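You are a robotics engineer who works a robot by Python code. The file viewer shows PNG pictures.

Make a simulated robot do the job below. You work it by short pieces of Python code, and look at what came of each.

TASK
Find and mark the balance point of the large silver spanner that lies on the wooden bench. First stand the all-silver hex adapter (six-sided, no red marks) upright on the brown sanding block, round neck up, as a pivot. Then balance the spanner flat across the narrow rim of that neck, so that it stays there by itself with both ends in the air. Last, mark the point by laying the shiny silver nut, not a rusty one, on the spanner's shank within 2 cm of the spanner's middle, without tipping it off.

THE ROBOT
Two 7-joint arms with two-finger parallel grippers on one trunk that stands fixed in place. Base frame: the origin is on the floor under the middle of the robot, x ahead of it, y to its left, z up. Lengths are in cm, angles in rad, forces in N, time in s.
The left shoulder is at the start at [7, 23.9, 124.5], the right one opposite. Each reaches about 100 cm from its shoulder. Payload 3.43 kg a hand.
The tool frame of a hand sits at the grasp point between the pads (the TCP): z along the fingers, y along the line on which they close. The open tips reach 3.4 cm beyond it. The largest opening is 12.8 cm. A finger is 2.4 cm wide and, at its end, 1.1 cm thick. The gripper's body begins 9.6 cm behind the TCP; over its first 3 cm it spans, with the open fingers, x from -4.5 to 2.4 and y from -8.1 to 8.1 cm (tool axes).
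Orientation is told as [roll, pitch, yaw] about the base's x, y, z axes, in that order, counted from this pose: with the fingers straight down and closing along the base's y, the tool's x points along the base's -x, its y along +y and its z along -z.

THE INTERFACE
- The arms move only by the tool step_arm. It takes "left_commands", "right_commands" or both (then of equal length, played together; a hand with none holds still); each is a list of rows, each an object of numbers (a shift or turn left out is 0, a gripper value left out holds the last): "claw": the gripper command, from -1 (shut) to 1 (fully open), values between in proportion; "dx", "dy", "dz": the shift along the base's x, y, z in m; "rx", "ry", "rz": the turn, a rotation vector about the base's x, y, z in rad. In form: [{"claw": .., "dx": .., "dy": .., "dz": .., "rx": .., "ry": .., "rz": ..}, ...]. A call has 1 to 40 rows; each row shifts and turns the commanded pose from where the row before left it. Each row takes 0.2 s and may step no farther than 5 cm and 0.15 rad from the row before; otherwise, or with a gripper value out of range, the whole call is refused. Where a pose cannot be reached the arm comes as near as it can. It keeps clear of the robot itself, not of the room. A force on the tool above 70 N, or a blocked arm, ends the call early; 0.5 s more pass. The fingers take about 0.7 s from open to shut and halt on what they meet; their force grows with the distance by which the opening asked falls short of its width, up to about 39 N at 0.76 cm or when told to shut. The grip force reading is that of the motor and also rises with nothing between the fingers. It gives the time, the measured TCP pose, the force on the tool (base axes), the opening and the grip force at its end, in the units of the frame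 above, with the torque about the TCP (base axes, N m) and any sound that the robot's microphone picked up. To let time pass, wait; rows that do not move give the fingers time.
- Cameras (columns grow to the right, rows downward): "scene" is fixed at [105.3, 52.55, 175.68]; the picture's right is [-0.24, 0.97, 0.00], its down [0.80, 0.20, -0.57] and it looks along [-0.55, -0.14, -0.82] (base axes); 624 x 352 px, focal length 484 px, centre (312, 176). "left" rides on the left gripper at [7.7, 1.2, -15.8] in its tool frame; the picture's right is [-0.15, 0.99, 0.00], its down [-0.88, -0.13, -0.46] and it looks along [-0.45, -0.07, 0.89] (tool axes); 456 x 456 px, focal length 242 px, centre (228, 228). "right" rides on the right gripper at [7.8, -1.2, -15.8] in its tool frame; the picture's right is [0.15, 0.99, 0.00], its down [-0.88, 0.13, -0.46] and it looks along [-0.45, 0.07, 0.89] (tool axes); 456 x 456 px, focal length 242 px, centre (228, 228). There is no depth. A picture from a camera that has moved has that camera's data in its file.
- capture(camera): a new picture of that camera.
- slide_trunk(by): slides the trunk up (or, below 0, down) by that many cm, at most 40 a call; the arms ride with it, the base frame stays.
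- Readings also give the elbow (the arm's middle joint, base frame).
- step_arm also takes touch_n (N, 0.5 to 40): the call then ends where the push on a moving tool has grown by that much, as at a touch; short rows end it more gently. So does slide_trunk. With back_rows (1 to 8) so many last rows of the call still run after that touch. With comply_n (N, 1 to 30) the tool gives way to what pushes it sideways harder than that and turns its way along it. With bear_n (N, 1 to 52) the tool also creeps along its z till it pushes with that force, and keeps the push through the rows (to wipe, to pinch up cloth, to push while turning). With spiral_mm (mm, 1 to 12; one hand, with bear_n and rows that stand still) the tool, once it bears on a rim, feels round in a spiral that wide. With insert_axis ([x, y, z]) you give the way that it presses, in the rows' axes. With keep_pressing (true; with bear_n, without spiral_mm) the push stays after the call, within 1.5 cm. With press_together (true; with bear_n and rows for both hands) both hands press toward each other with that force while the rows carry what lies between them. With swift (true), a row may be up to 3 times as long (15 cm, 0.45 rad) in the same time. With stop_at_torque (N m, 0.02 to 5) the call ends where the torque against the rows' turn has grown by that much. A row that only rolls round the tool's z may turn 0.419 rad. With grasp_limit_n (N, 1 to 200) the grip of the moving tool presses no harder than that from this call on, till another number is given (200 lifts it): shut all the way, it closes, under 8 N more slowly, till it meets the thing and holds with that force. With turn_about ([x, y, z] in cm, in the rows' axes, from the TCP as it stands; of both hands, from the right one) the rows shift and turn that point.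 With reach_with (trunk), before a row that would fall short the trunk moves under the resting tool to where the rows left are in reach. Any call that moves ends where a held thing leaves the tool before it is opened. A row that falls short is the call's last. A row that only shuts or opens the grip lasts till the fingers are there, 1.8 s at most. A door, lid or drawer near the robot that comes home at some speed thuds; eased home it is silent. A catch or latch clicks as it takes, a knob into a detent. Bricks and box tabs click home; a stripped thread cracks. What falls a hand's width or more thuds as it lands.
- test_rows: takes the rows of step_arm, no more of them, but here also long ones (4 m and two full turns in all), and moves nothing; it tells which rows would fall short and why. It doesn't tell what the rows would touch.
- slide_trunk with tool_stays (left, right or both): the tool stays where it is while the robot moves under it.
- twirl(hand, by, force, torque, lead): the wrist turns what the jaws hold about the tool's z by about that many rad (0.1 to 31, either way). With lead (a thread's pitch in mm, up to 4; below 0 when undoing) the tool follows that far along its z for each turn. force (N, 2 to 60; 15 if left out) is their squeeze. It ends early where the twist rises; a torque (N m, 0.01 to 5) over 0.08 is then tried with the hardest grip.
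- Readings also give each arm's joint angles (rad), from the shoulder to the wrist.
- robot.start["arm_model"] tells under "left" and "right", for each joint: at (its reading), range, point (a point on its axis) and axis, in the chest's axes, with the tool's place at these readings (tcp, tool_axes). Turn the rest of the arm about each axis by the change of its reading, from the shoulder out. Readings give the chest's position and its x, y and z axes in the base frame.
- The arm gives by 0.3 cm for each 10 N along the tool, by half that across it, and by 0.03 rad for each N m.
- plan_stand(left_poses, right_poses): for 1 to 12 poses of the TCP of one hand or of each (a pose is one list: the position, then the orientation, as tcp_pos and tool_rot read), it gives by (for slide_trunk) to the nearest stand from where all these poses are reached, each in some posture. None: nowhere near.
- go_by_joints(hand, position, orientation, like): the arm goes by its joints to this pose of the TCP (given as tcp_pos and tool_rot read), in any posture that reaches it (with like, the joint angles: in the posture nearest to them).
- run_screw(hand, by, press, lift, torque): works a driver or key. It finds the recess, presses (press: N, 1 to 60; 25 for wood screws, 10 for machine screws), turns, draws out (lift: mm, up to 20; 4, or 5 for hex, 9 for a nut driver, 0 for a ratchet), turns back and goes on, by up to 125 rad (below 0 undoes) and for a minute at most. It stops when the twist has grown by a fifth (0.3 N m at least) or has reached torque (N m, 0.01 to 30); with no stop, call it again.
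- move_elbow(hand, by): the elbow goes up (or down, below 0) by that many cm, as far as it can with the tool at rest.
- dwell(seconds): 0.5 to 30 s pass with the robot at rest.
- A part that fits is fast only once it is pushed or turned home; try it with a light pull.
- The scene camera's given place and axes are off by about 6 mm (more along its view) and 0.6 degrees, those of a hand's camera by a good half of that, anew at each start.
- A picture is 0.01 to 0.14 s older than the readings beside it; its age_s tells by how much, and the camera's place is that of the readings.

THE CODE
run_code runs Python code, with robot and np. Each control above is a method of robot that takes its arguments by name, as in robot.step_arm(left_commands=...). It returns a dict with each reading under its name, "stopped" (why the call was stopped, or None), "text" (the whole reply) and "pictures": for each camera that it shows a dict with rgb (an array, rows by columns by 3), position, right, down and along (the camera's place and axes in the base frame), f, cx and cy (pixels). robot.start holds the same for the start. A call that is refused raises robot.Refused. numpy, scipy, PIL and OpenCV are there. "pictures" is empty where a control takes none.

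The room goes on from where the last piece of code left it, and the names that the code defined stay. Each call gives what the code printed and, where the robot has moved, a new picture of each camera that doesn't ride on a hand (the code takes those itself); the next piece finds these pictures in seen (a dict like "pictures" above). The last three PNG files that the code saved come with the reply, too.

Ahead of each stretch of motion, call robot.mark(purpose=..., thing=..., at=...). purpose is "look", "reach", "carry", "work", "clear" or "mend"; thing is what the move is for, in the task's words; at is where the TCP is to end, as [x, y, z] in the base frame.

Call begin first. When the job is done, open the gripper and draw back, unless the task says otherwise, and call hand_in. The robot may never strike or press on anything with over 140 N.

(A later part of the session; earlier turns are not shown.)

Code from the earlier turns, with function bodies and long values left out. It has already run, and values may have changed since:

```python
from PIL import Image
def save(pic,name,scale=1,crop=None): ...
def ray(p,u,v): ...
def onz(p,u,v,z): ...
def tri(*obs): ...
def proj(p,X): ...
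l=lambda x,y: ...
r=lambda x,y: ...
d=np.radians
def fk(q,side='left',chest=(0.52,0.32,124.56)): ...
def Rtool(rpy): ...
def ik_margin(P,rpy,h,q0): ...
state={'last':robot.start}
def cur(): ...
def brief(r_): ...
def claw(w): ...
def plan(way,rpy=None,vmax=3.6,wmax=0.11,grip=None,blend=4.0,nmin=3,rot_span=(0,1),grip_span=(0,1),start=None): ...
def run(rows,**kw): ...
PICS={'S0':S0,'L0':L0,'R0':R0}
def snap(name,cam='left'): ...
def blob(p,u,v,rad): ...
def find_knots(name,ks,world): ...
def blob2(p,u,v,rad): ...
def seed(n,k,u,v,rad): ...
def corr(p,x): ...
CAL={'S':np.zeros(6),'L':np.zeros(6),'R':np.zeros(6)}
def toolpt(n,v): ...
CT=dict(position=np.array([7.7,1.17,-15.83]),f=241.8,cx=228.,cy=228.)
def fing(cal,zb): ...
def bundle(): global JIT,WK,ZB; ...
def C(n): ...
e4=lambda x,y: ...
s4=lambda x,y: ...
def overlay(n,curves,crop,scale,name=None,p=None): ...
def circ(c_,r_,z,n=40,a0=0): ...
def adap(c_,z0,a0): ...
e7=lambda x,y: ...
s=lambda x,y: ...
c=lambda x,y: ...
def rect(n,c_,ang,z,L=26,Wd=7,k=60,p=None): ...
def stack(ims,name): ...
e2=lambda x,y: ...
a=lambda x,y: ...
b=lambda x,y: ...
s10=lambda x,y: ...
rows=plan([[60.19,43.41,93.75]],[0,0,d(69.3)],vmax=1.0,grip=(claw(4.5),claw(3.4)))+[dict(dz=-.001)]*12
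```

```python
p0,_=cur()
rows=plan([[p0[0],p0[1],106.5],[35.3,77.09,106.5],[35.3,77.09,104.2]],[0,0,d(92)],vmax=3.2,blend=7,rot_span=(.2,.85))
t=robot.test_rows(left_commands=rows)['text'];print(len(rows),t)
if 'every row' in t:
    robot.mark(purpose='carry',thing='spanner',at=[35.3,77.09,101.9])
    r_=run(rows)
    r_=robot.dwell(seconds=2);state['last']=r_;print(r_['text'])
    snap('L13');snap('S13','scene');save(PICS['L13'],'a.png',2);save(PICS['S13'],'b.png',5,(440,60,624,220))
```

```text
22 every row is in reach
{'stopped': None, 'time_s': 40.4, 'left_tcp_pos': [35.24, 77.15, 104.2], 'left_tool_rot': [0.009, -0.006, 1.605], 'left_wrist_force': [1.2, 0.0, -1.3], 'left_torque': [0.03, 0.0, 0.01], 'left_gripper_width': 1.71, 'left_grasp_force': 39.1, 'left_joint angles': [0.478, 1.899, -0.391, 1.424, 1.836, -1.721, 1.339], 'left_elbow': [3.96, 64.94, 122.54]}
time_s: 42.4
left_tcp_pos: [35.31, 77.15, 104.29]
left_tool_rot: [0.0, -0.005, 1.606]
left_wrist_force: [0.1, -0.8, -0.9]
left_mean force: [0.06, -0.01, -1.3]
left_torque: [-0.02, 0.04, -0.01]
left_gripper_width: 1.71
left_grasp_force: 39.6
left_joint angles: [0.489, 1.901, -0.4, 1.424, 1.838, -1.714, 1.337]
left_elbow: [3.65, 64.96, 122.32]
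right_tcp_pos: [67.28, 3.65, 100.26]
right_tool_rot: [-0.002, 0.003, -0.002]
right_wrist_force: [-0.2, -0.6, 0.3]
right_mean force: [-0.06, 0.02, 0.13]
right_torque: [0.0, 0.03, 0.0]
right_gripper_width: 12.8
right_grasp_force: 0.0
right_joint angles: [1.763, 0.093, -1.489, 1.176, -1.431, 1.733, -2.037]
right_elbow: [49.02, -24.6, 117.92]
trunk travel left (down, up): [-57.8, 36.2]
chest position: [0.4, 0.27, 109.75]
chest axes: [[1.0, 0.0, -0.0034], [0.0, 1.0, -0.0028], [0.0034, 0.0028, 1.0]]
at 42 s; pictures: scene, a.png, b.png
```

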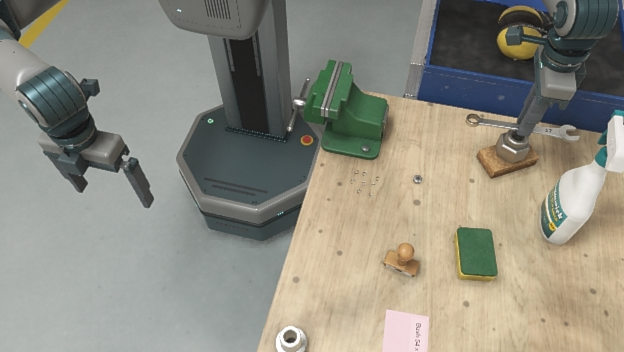

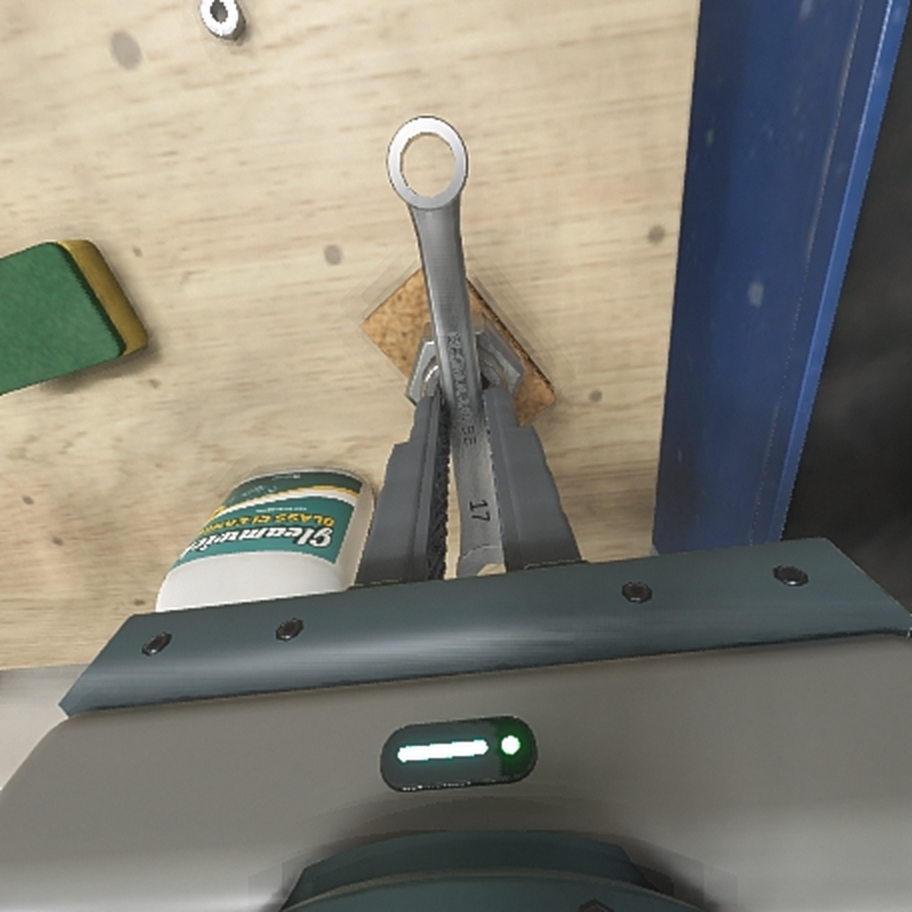

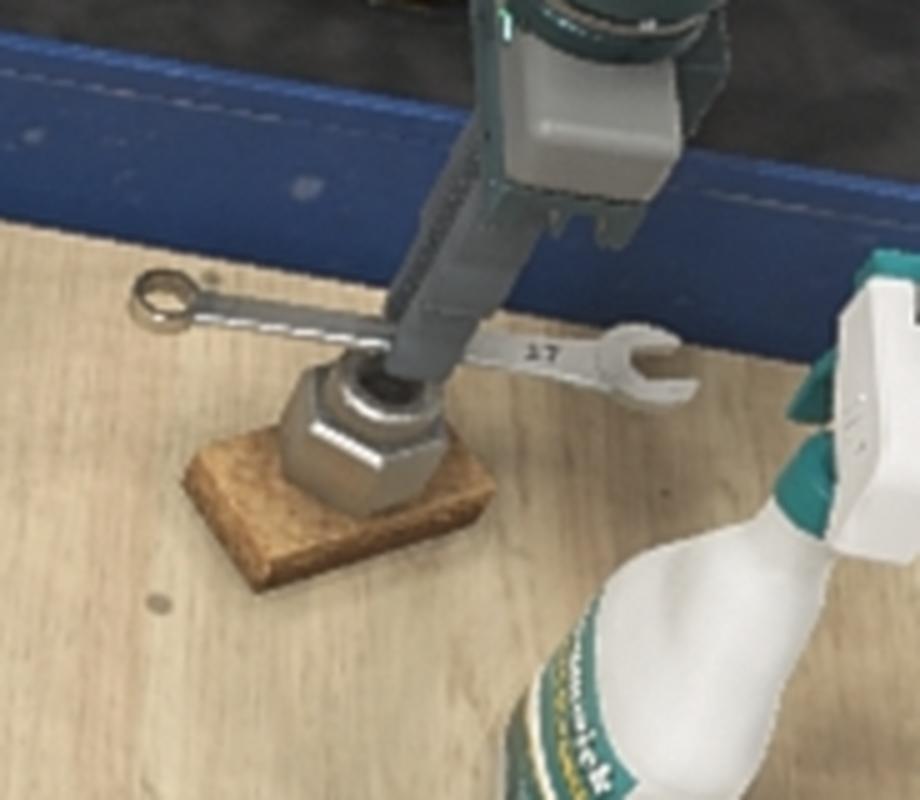

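```python
seed('L13','k1',62.5,25,9);seed('L13','k2',166.5,127.5,5);seed('L13','k3',328,117,5);seed('L13','k10',298,198,3.3)
bundle()
i1=overlay('L13',adap([35.3,77.09],92.8,d(64.6)),(190,140,280,230),9)
i2=overlay('S13',adap([35.3,77.09],92.8,d(64.6)),(485,115,545,175),13.5)
M=Image.new('RGB',(1620,810));M.paste(i1,(0,0));M.paste(i2,(810,0));M.save('a.png')
s13=lambda x,y:(C('S13'),440+x/5,60+y/5)
print('ring',tri(s13(164,292),(C('L13'),213.7,81)),'17',tri(s13(542,353),(C('L13'),239.5,255.5)))
```

```text
cost 20.127551512305157 zb 89.76681182723998 0.10319141026417447
S [0.21 0.13 1.  ] [-0.46 -0.51 -0.09] sd [0.24 0.27 0.19] [0.15 0.14 0.09]
L [-0.4  -0.13 -0.47] [ 0.02 -0.2   0.  ] sd [0.05 0.05 0.09] [0.1  0.1  0.07]
{'L0': array([ 0.07, -0.05,  0.05]), 'L1': array([-0.02,  0.04,  0.11]), 'L2': array([ 0.13, -0.04, -0.05]), 'L4': array([-0.02,  0.02, -0.01]), 'L3': array([-0.03, -0.06, -0.02]), 'L7': array([ 0.02, -0.04,  0.01]), 'L6': array([-0.07,  0.05,  0.03]), 'L10': array([-0.03, -0.04, -0.1 ]), 'L8': array([0.05, 0.05, 0.01]), 'L13': array([-0.04, -0.  , -0.09])}
ring (array([ 35.58,  67.47, 101.23]), [0.06, 0.06]) 17 (array([ 35.14,  81.91, 101.22]), [0.0, 0.0])
at 42 s; pictures: a.png
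```

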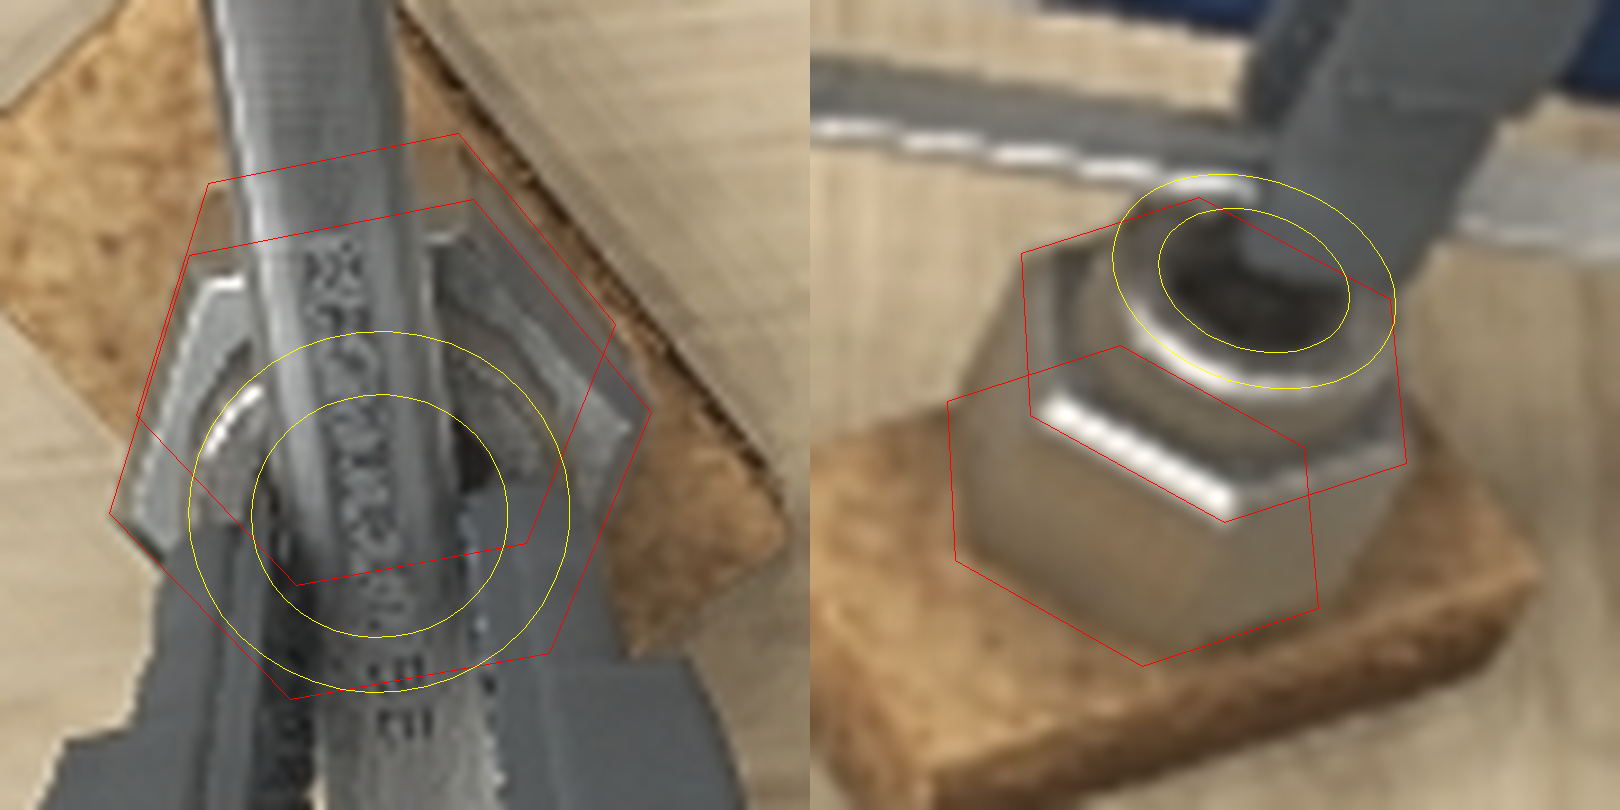

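```python
robot.mark(purpose='carry',thing='spanner',at=[35.3,77.12,101.9])
rows=[dict(dz=-.006,ry=.001),dict(dz=-.007,ry=.001),dict(dz=-.005,ry=.001)]+[dict(dz=-.0008)]*16
r_=run(rows,touch_n=2.5)
snap('L14');snap('S14','scene');save(PICS['L14'],'a.png',2);save(PICS['S14'],'b.png',8,(455,95,595,190))
```

```text
{'stopped': "stopped in row 11 (left hand): the force on the tool changed by as much as was asked; the commanded pose now lies on the row's line, as far along as the tool got", 'time_s': 45.1, 'left_tcp_pos': [35.14, 77.14, 102.17], 'left_tool_rot': [0.0, -0.003, 1.606], 'left_wrist_force': [-0.7, 0.7, -1.1], 'left_torque': [-0.01, 0.0, 0.01], 'left_gripper_width': 1.71, 'left_grasp_force': 39.1, 'left_joint angles': [0.531, 1.894, -0.48, 1.454, 1.834, -1.669, 1.344], 'left_elbow': [3.31, 65.03, 121.8]}
at 45 s; pictures: scene, a.png, b.png
```

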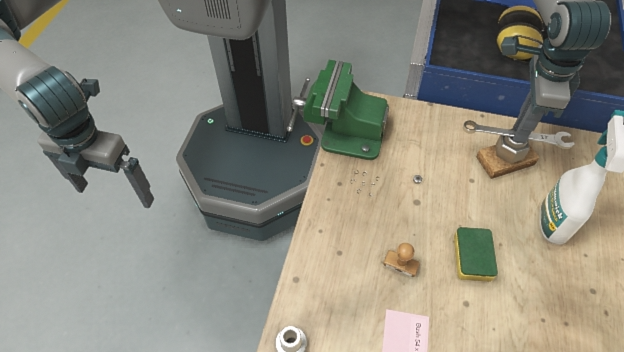

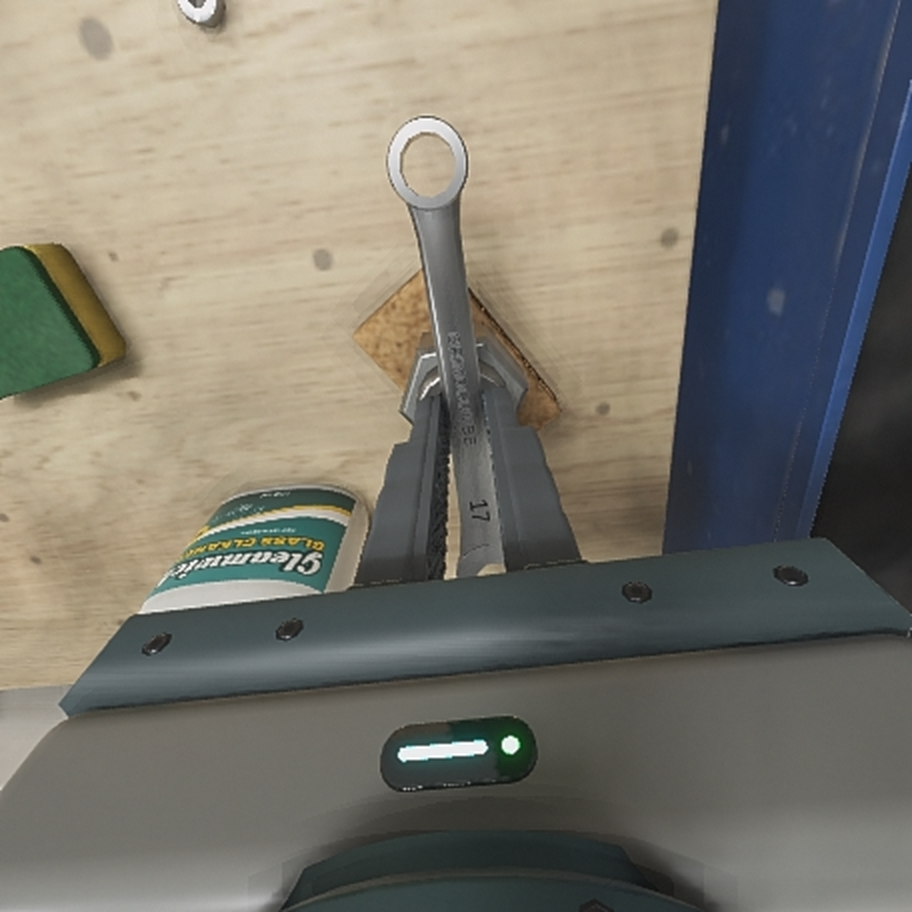

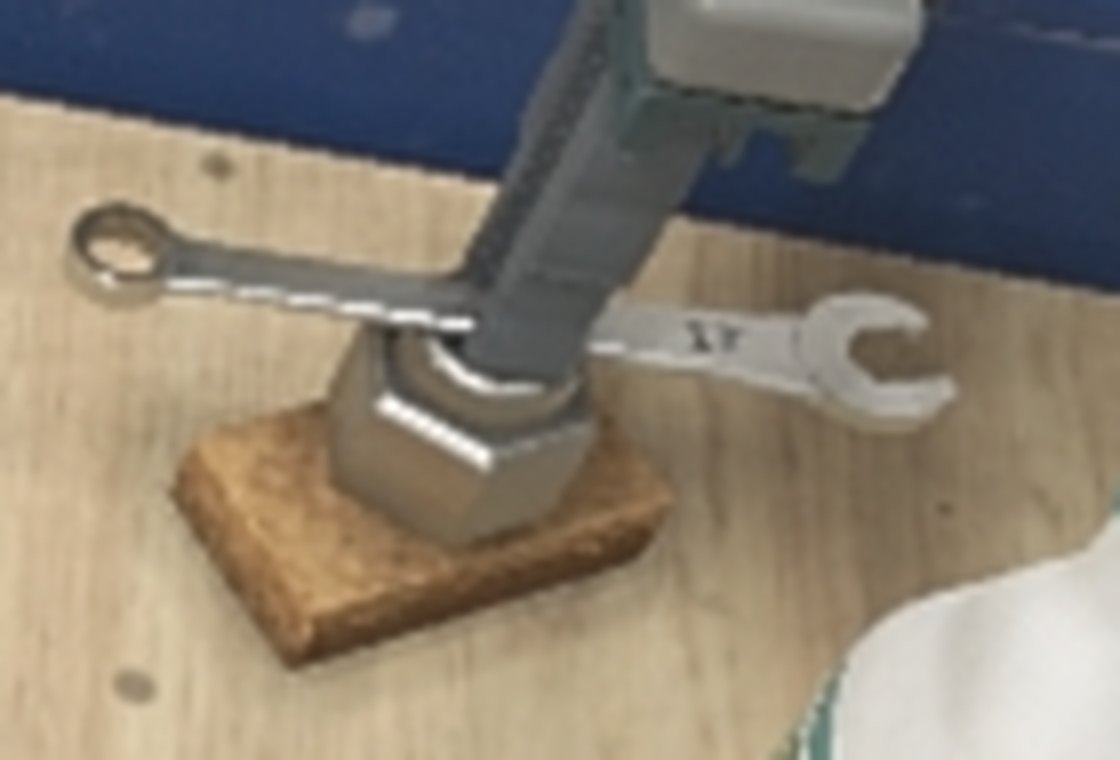

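```python
for i in range(4):
    r_=run([dict(dz=-.0009),{},{},{},{}]);mf=r_.get('left_mean force');print(mf)
    if mf is None or mf[2]>-0.3: break
```

```text
{'stopped': None, 'time_s': 46.1, 'left_tcp_pos': [35.12, 77.1, 102.16], 'left_tool_rot': [0.001, -0.003, 1.606], 'left_wrist_force': [0.0, 0.4, 0.2], 'left_torque': [-0.04, 0.02, -0.01], 'left_gripper_width': 1.71, 'left_grasp_force': 38.3, 'left_joint angles': [0.531, 1.894, -0.482, 1.454, 1.834, -1.669, 1.344], 'left_elbow': [3.31, 65.03, 121.8]}
[-0.02, 0.37, 0.5]
at 46 s; pictures: scene
```

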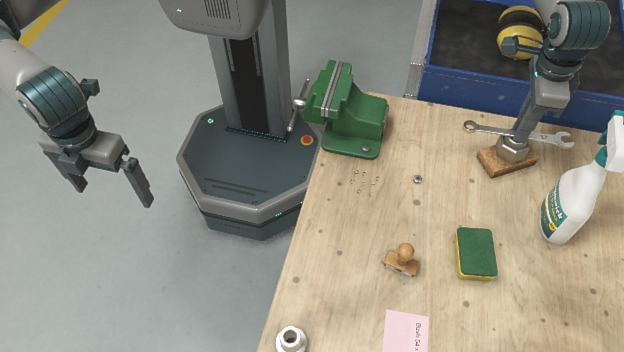

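```python
robot.mark(purpose='clear',thing='spanner',at=[35.12,77.1,102.2])
r_=run([dict(claw=claw(1.4)),dict(claw=claw(1.9)),dict(claw=claw(2.4)),dict(claw=claw(3.0)),{},{}]);print(r_.get('left_mean force'))
snap('L15');snap('S15','scene');save(PICS['L15'],'a.png',2);save(PICS['S15'],'b.png',8,(455,95,595,190))
```

```text
{'stopped': None, 'time_s': 47.9, 'left_tcp_pos': [35.11, 77.19, 101.96], 'left_tool_rot': [0.004, -0.006, 1.607], 'left_wrist_force': [1.2, 0.3, 1.4], 'left_torque': [-0.02, -0.03, 0.04], 'left_gripper_width': 3.01, 'left_grasp_force': 0.2, 'left_joint angles': [0.527, 1.894, -0.48, 1.456, 1.831, -1.669, 1.346], 'left_elbow': [3.32, 64.84, 121.84]}
[0.11, 0.44, 1.37]
at 48 s; pictures: scene, a.png, b.png
```

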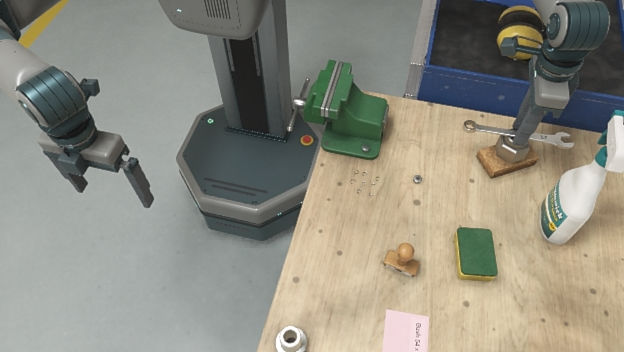

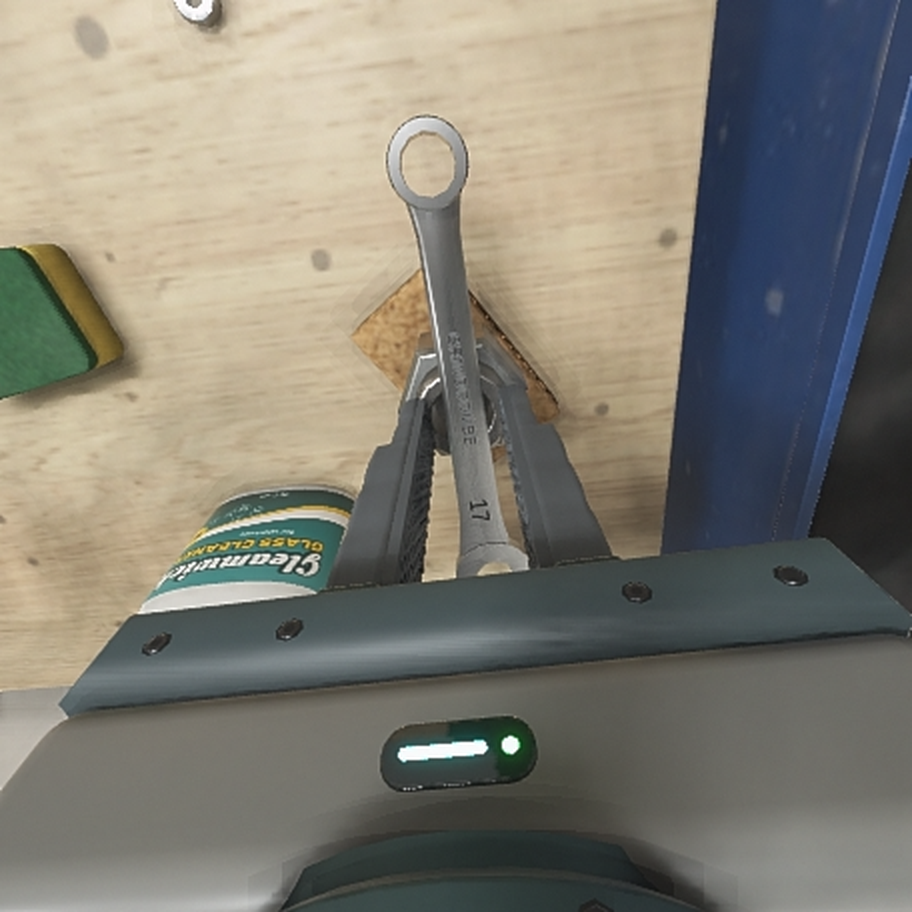

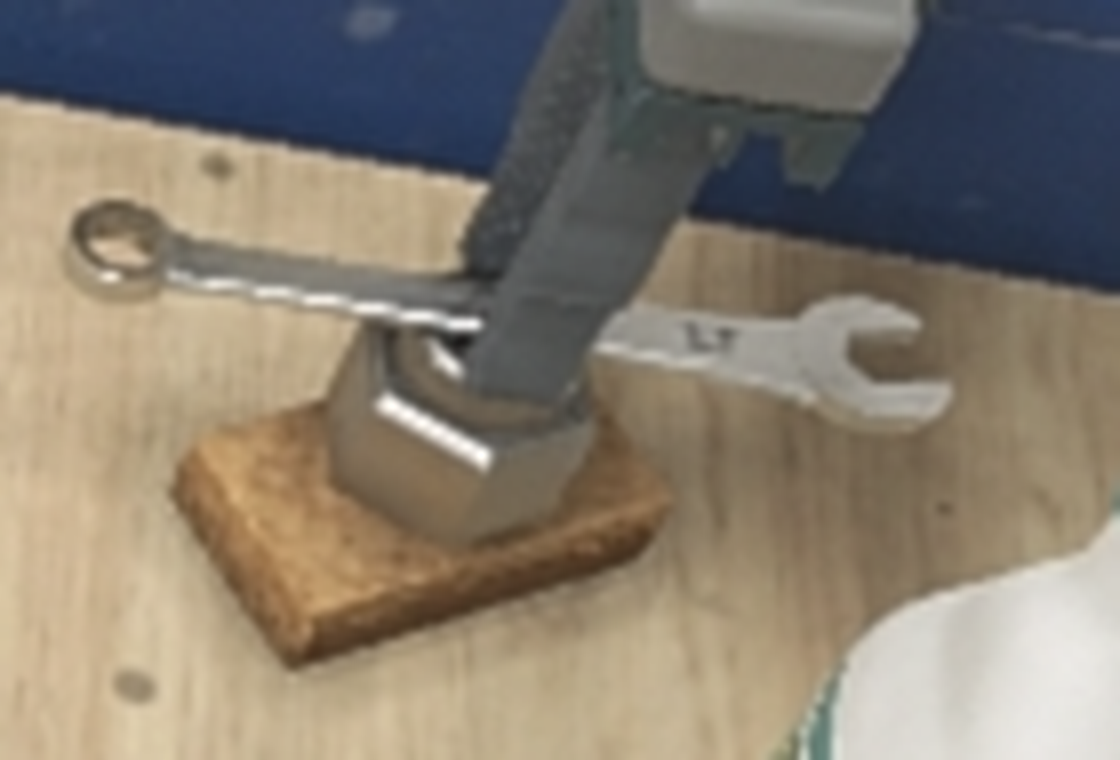

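```python
ims=[]
for n in ('L7','L8','L13','L10','L11','L1','L0','S0'):
    ims.append(rect(n,(44.98,59.56),0,90.55,L=4,Wd=4,k=100))
M=Image.new('RGB',(1600,800))
for i,im in enumerate(ims): M.paste(im,(i%4*400,i//4*400))
M.save('a.png')
```

```text
at 48 s; pictures: a.png
```

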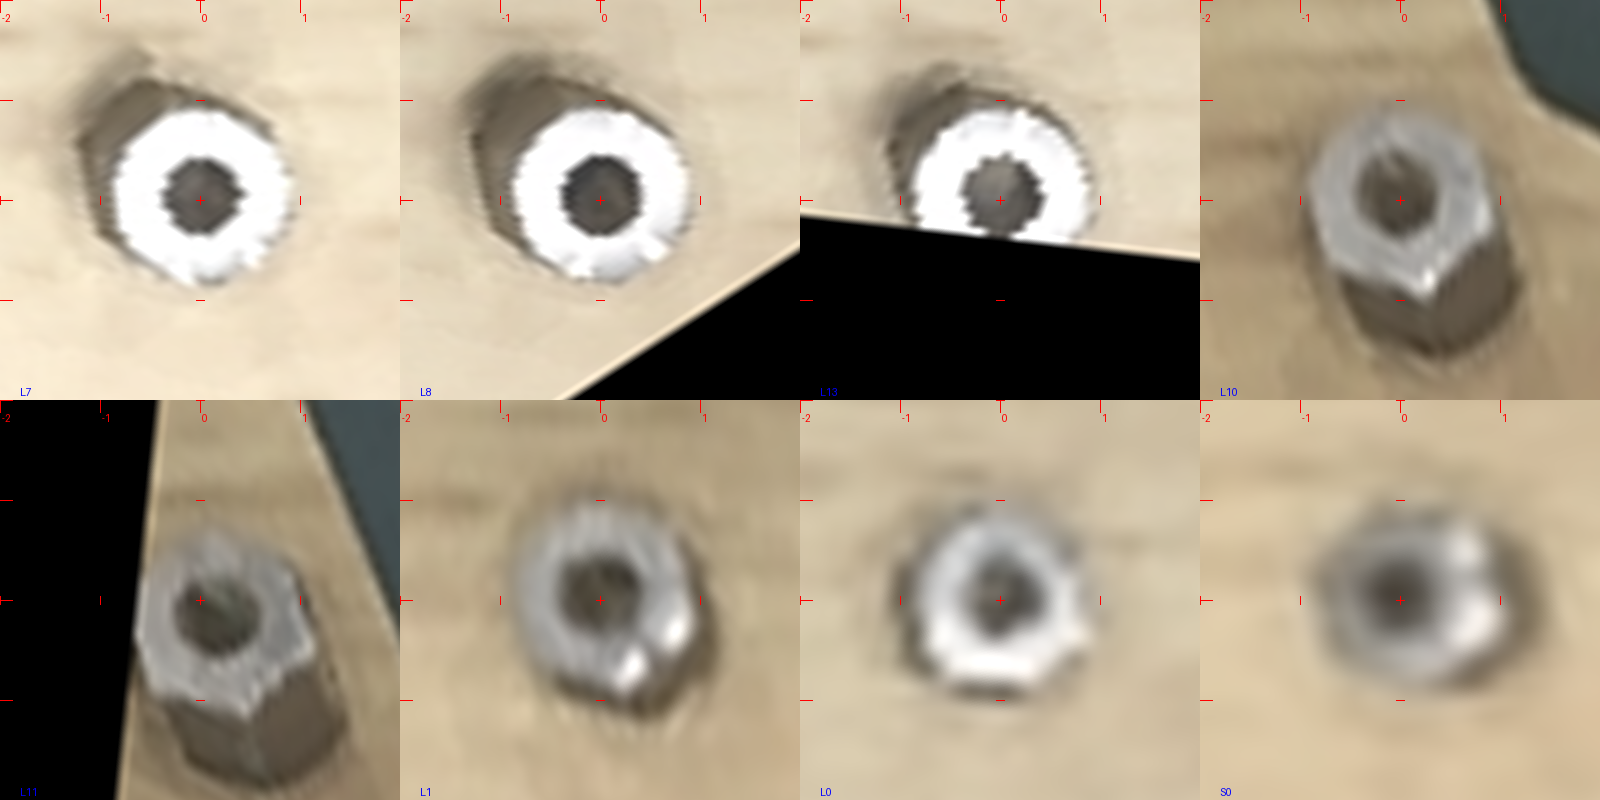

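```python
p0,_=cur()
rows=plan([[p0[0],p0[1],108],[44.98,59.6,105],[44.98,59.6,96.3]],[0,0,d(104)],vmax=3.0,blend=3.5,rot_span=(.25,.85),grip=(claw(3.0),claw(3.8)),grip_span=(.25,.5))
t=robot.test_rows(left_commands=rows)['text'];print(len(rows),t);print([[round(v*100,2) for v in (r['dx'],r['dy'],r['dz'])] for r in rows[:6]])
if 'every row' in t:
    robot.mark(purpose='reach',thing='shiny silver nut',at=[44.98,59.6,93.55])
    run(rows);snap('L16');snap('S16','scene');save(PICS['L16'],'a.png',2);save(PICS['S16'],'b.png',8,(455,95,595,190))
```

```text
14 every row is in reach
[[0.0, 0.0, 0.58], [0.0, 0.0, 1.64], [0.23, -0.42, 2.36], [1.24, -2.2, 0.99], [1.41, -2.51, -0.41], [1.41, -2.5, -0.43]]
{'stopped': None, 'time_s': 51.1, 'left_tcp_pos': [45.26, 59.39, 96.27], 'left_tool_rot': [0.003, -0.001, 1.816], 'left_wrist_force': [-0.2, -0.2, -0.6], 'left_torque': [-0.01, -0.04, 0.01], 'left_gripper_width': 3.81, 'left_grasp_force': 0.1, 'left_joint angles': [-0.091, 1.962, -0.017, 1.813, 1.927, -1.374, 2.039], 'left_elbow': [11.51, 63.6, 125.63]}
at 51 s; pictures: scene, a.png, b.png
```

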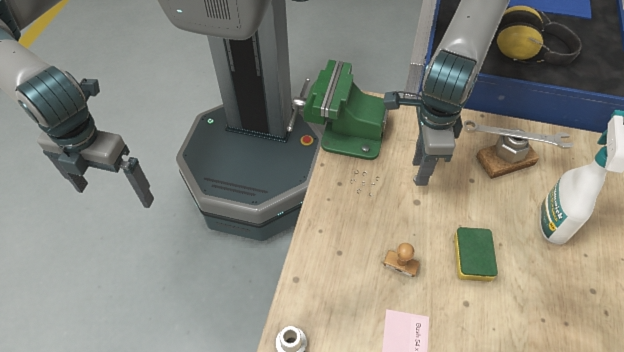

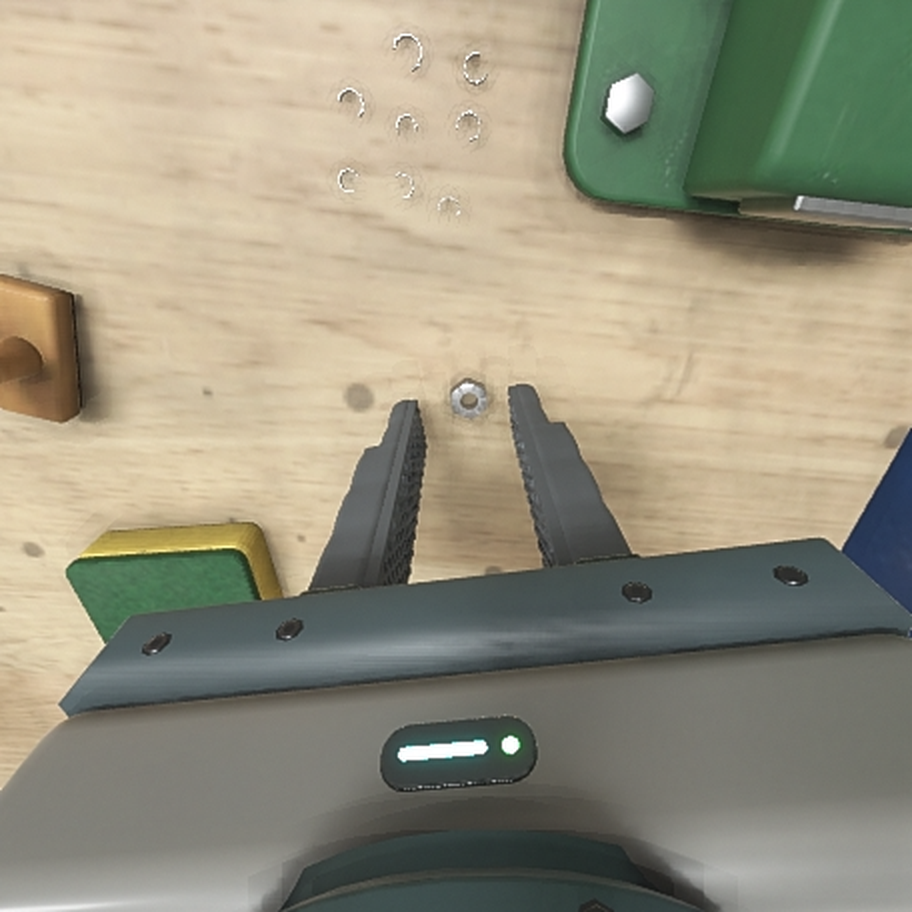

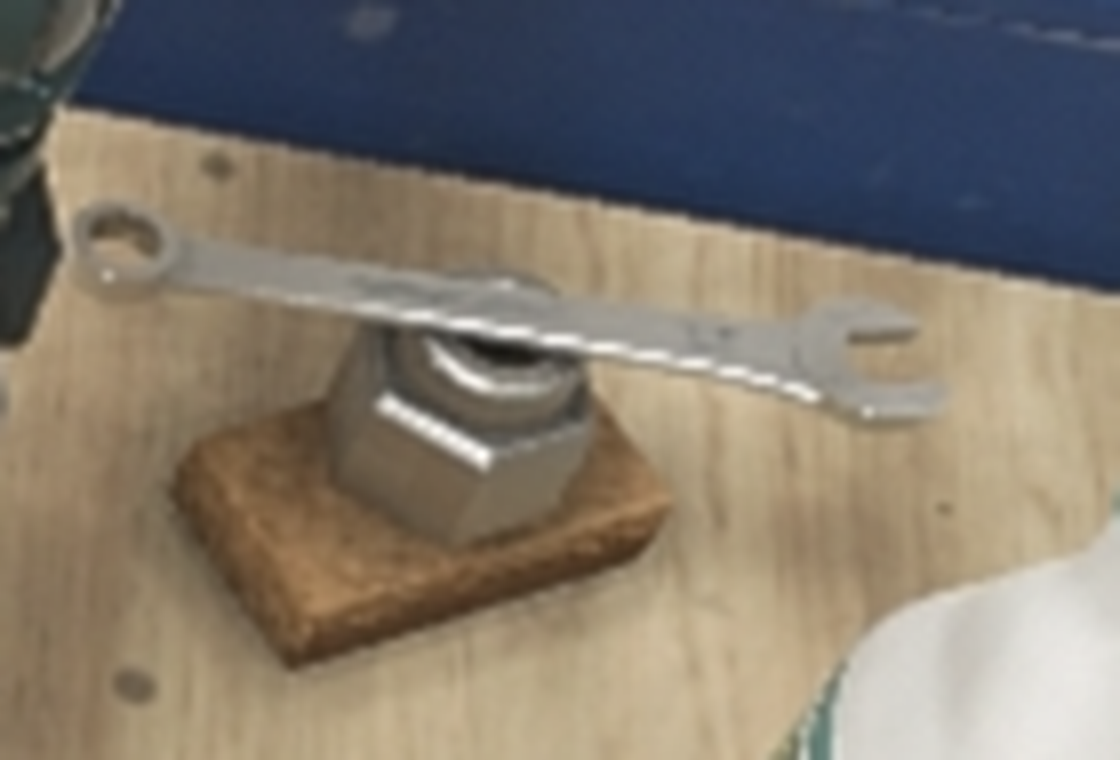

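```python
seed('L16','k1',179.5,198.5,7.5);seed('L16','k9',103.5,196,2.5);seed('L16','k8',16.5,274.5,5)
bundle()
print('nut',onz(C('L16'),234.3,199.7,90.57),onz(corr(PICS['L16'],CAL['L']),234.3,199.7,90.57))
pt=corr(CT,CAL['L']);o,dd=ray(pt,234.3,199.7);zt=96.27-90.65;print('nut in tool',o+dd*(zt-o[2])/dd[2])
rect('L16',(44.98,59.56),d(104),90.57,L=4,Wd=4,k=180).save('a.png')
```

```text
cost 21.615626726236602 zb 89.79242561885805 0.10187583578929141
S [0.24 0.11 0.98] [-0.45 -0.53 -0.08] sd [0.24 0.25 0.18] [0.15 0.14 0.09]
L [-0.41 -0.14 -0.51] [ 0.01 -0.17  0.02] sd [0.05 0.05 0.09] [0.09 0.09 0.07]
{'L0': array([ 0.05, -0.06,  0.05]), 'L1': array([-0.02,  0.04,  0.1 ]), 'L2': array([ 0.14, -0.04, -0.05]), 'L4': array([-0.02,  0.01, -0.01]), 'L3': array([-0.02, -0.06, -0.03]), 'L7': array([ 0.04, -0.04,  0.01]), 'L6': array([-0.06,  0.05,  0.03]), 'L10': array([-0.01, -0.04, -0.11]), 'L8': array([0.07, 0.05, 0.02]), 'L13': array([-0.02,  0.  , -0.08]), 'L16': array([-0.1 , -0.05, -0.02])}
nut [45.00408519 59.52516683 90.57      ] [44.89029309 59.57185899 90.57      ]
nut in tool [5.57306334e-03 1.64145197e-01 5.62000000e+00]
at 51 s; pictures: a.png
```

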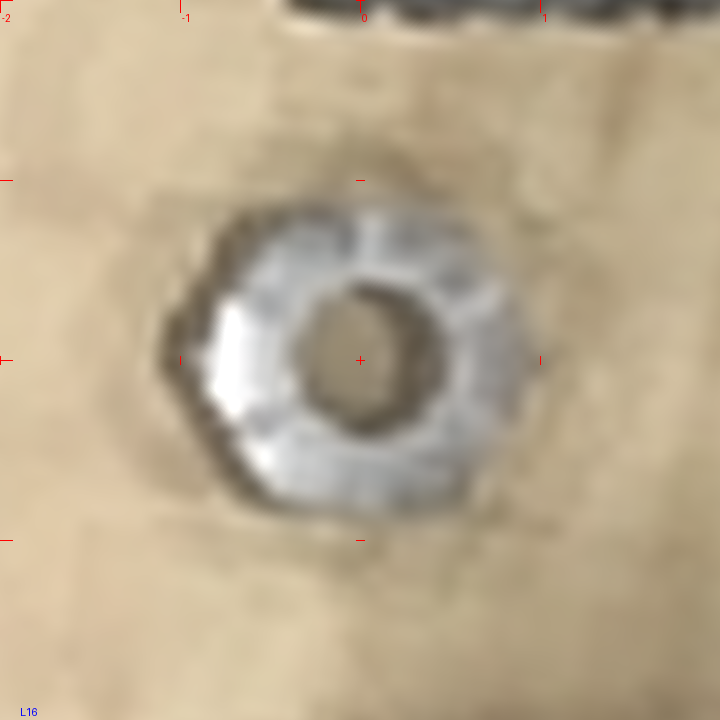

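```python
p0,r0=cur()
robot.mark(purpose='reach',thing='shiny silver nut',at=[45.08,59.4,93.6])
rows=plan([[p0[0]-0.16,p0[1]-0.02,93.6]],[0,0,d(104)],vmax=0.8,grip=(claw(3.8),claw(3.0)))
r_=run(rows,touch_n=4)
snap('L17')
o,dd=ray(pt,234,212)
if r_['stopped'] is None:
    r_=run([dict(claw=-1)],grasp_limit_n=15)
snap('L18');save(PICS['L17'],'a.png',8,(185,165,285,255));save(PICS['L18'],'b.png',8,(185,165,285,255))
```

```text
{'stopped': None, 'time_s': 53.2, 'left_tcp_pos': [45.04, 59.48, 93.65], 'left_tool_rot': [-0.001, 0.003, 1.818], 'left_wrist_force': [-0.3, -0.4, 0.2], 'left_torque': [0.04, 0.01, -0.01], 'left_gripper_width': 3.01, 'left_grasp_force': 0.2, 'left_joint angles': [-0.098, 1.932, -0.047, 1.836, 1.885, -1.335, 2.054], 'left_elbow': [11.79, 63.92, 124.19]}
{'stopped': None, 'time_s': 54.6, 'left_tcp_pos': [45.07, 59.52, 93.64], 'left_tool_rot': [0.002, 0.007, 1.815], 'left_wrist_force': [-0.3, -0.5, 0.7], 'left_torque': [0.0, -0.06, 0.01], 'left_gripper_width': 1.56, 'left_grasp_force': 15.0, 'left_joint angles': [-0.103, 1.93, -0.044, 1.831, 1.888, -1.337, 2.051], 'left_elbow': [11.88, 63.91, 124.22]}
at 55 s; pictures: scene, a.png, b.png
```

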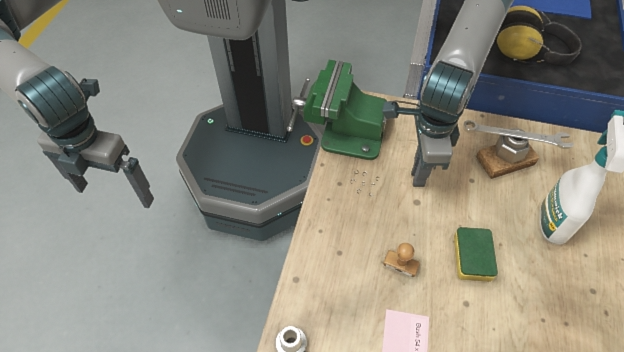

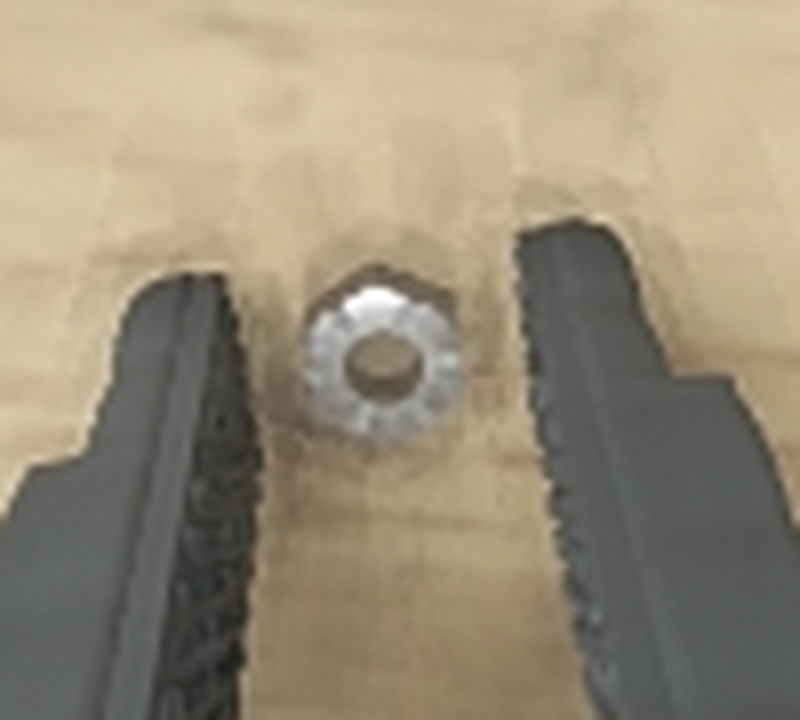

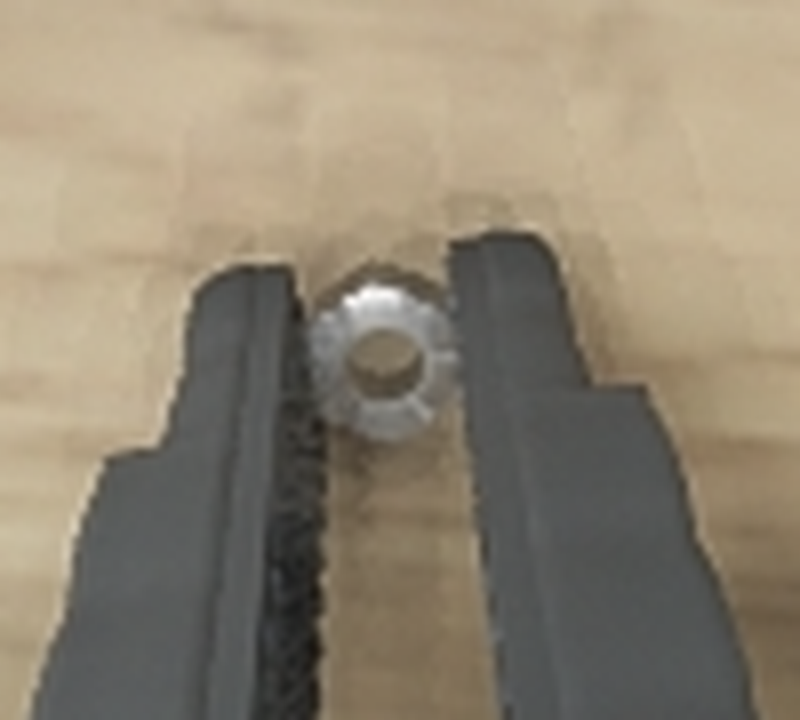

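```python
p0,r0=cur()
rows=plan([[p0[0],p0[1],107.5],[35.2,77.0,107.5],[35.2,77.0,104.2]],[0,0,d(92)],vmax=3.0,blend=6,rot_span=(.25,.85))
t=robot.test_rows(left_commands=rows)['text'];print(len(rows),t)
if 'every row' in t:
    robot.mark(purpose='carry',thing='shiny silver nut',at=[35.2,77.0,102.8])
    run(rows+[{},{}]);snap('L19');snap('S19','scene');save(PICS['L19'],'a.png',2);save(PICS['S19'],'b.png',8,(455,95,595,190));save(PICS['L19'],'c.png',9,(185,150,285,255))
```

```text
15 every row is in reach
{'stopped': None, 'time_s': 58.1, 'left_tcp_pos': [35.06, 76.96, 104.17], 'left_tool_rot': [-0.005, -0.005, 1.605], 'left_wrist_force': [0.4, 0.3, 0.5], 'left_torque': [-0.04, 0.03, -0.02], 'left_gripper_width': 1.56, 'left_grasp_force': 14.2, 'left_joint angles': [0.487, 1.925, -0.433, 1.44, 1.864, -1.677, 1.332], 'left_elbow': [3.29, 64.64, 123.31]}
at 58 s; pictures: scene, a.png, b.png, c.png
```

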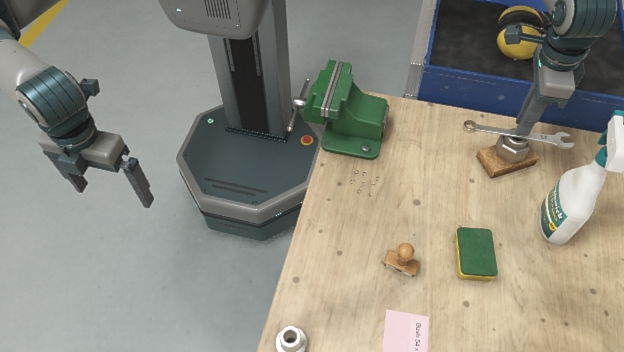

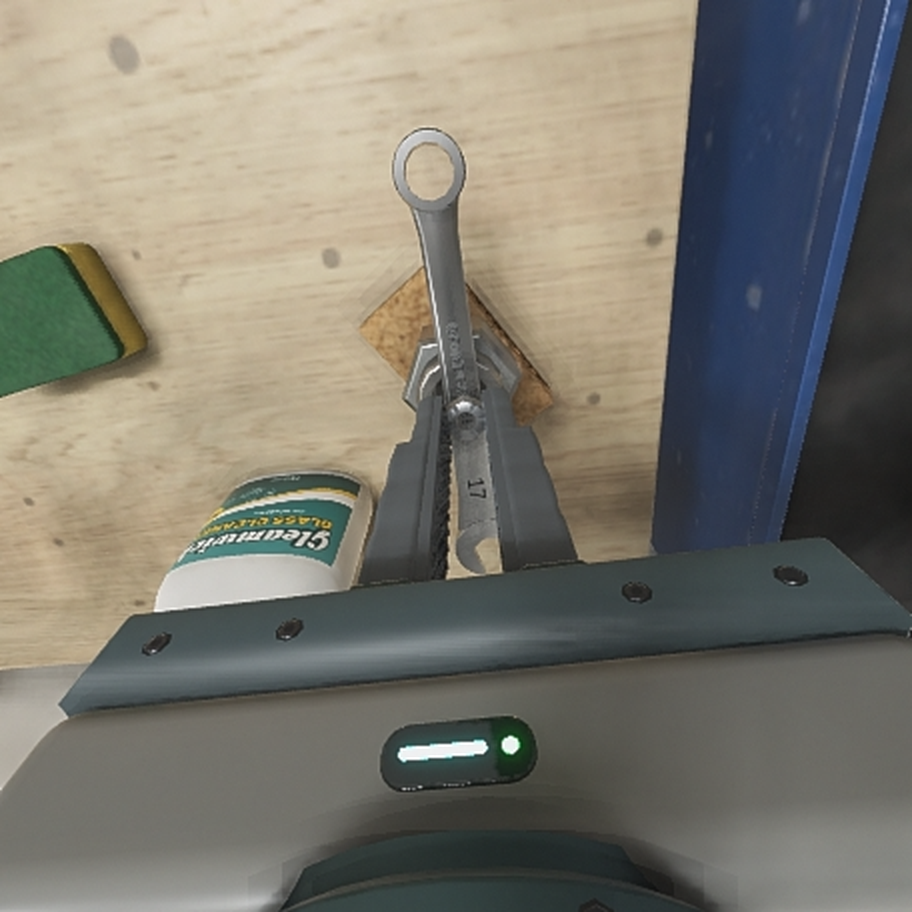

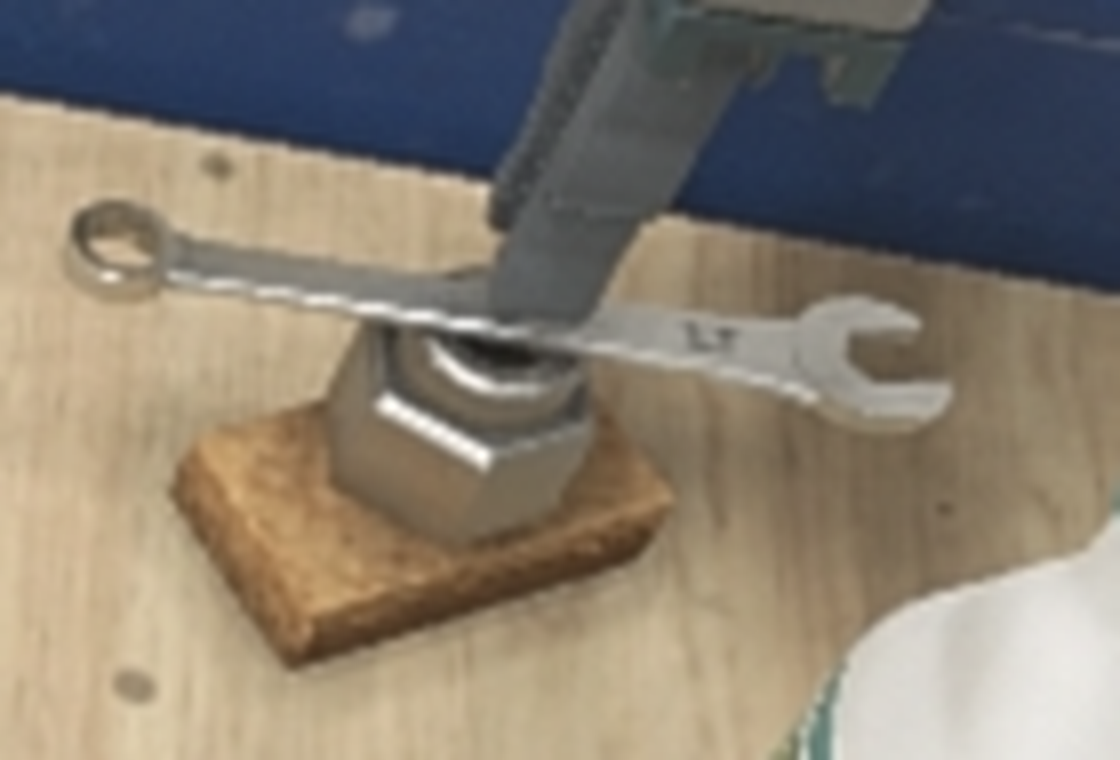

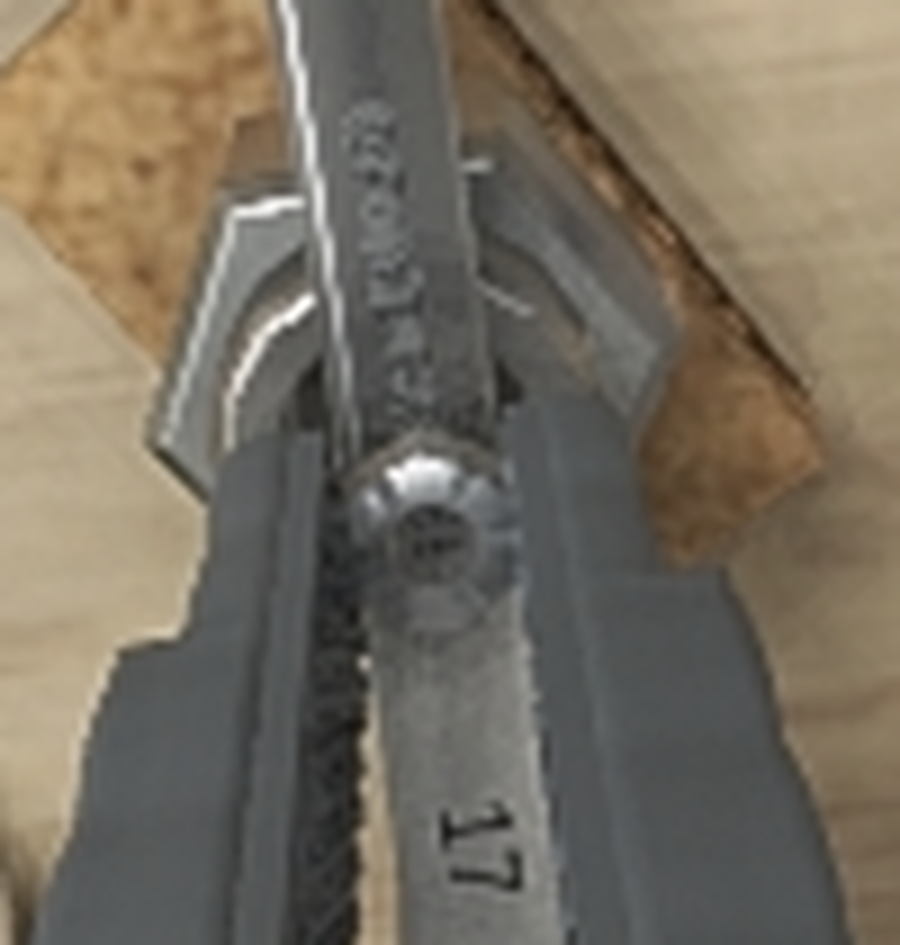

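```python
seed('L19','k1',61.5,27,9);seed('L19','k2',165.5,129,5);seed('L19','k3',327,118.5,5);seed('L19','k10',297,199.5,3.3)
bundle()
P19=C('L19');s19=lambda x,y:(C('S19'),455+x/8,95+y/8);c19=lambda x,y:(P19,185+x/9,150+y/9)
ring,_=tri(s19(117,235),(P19,214.7,85));s17,_=tri(s19(710,338),c19(481,850));print(ring,s17)
zs=98.95
for l_,r__ in (((282,20),(437,20)),((335,370),(493,370))):
    A,B=onz(*c19(*l_),zs-.1),onz(*c19(*r__),zs-.1);print(A.round(2),B.round(2),((A+B)/2).round(2))
print('17',onz(*c19(481,850),zs).round(2),'ring',onz(P19,214.7,85,zs+.15).round(2))
zn=104.17-(93.64-90.6)
print('nut hole',onz(*c19(433,543),zn).round(2))
print('finger inner edges', onz(*c19(322,432),104.17-3.55).round(2), onz(*c19(500,410),104.17-3.55).round(2))
```

```text
cost 24.268622043909676 zb 89.77888084176418 0.10175800179429648
S [0.28 0.11 0.96] [-0.45 -0.55 -0.1 ] sd [0.24 0.25 0.18] [0.15 0.14 0.09]
L [-0.41 -0.14 -0.52] [ 0.02 -0.17  0.01] sd [0.04 0.05 0.09] [0.09 0.09 0.07]
{'L0': array([ 0.05, -0.07,  0.06]), 'L1': array([-0.02,  0.04,  0.1 ]), 'L2': array([ 0.14, -0.04, -0.05]), 'L4': array([-0.02,  0.01, -0.  ]), 'L3': array([-0.03, -0.06, -0.03]), 'L7': array([ 0.05, -0.06,  0.03]), 'L6': array([-0.06,  0.05,  0.03]), 'L10': array([-0.01, -0.05, -0.1 ]), 'L8': array([0.08, 0.03, 0.03]), 'L13': array([-0.  , -0.01, -0.06]), 'L16': array([-0.09, -0.05, -0.01]), 'L19': array([-0.07,  0.07, -0.1 ])}
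[35.39 67.39 99.21] [34.94 81.86 98.95]
[35.98 72.43 98.85] [34.5  72.6  98.85] [35.24 72.51 98.85]
[35.91 75.96 98.85] [34.29 76.15 98.85] [35.1  76.06 98.85]
17 [34.95 81.84 98.95] ring [35.42 67.47 99.1 ]
nut hole [ 35.03  77.03 101.13]
finger inner edges [ 35.99  75.98 100.62] [ 34.27  75.95 100.62]
at 58 s; pictures: none, as the robot has not moved
```

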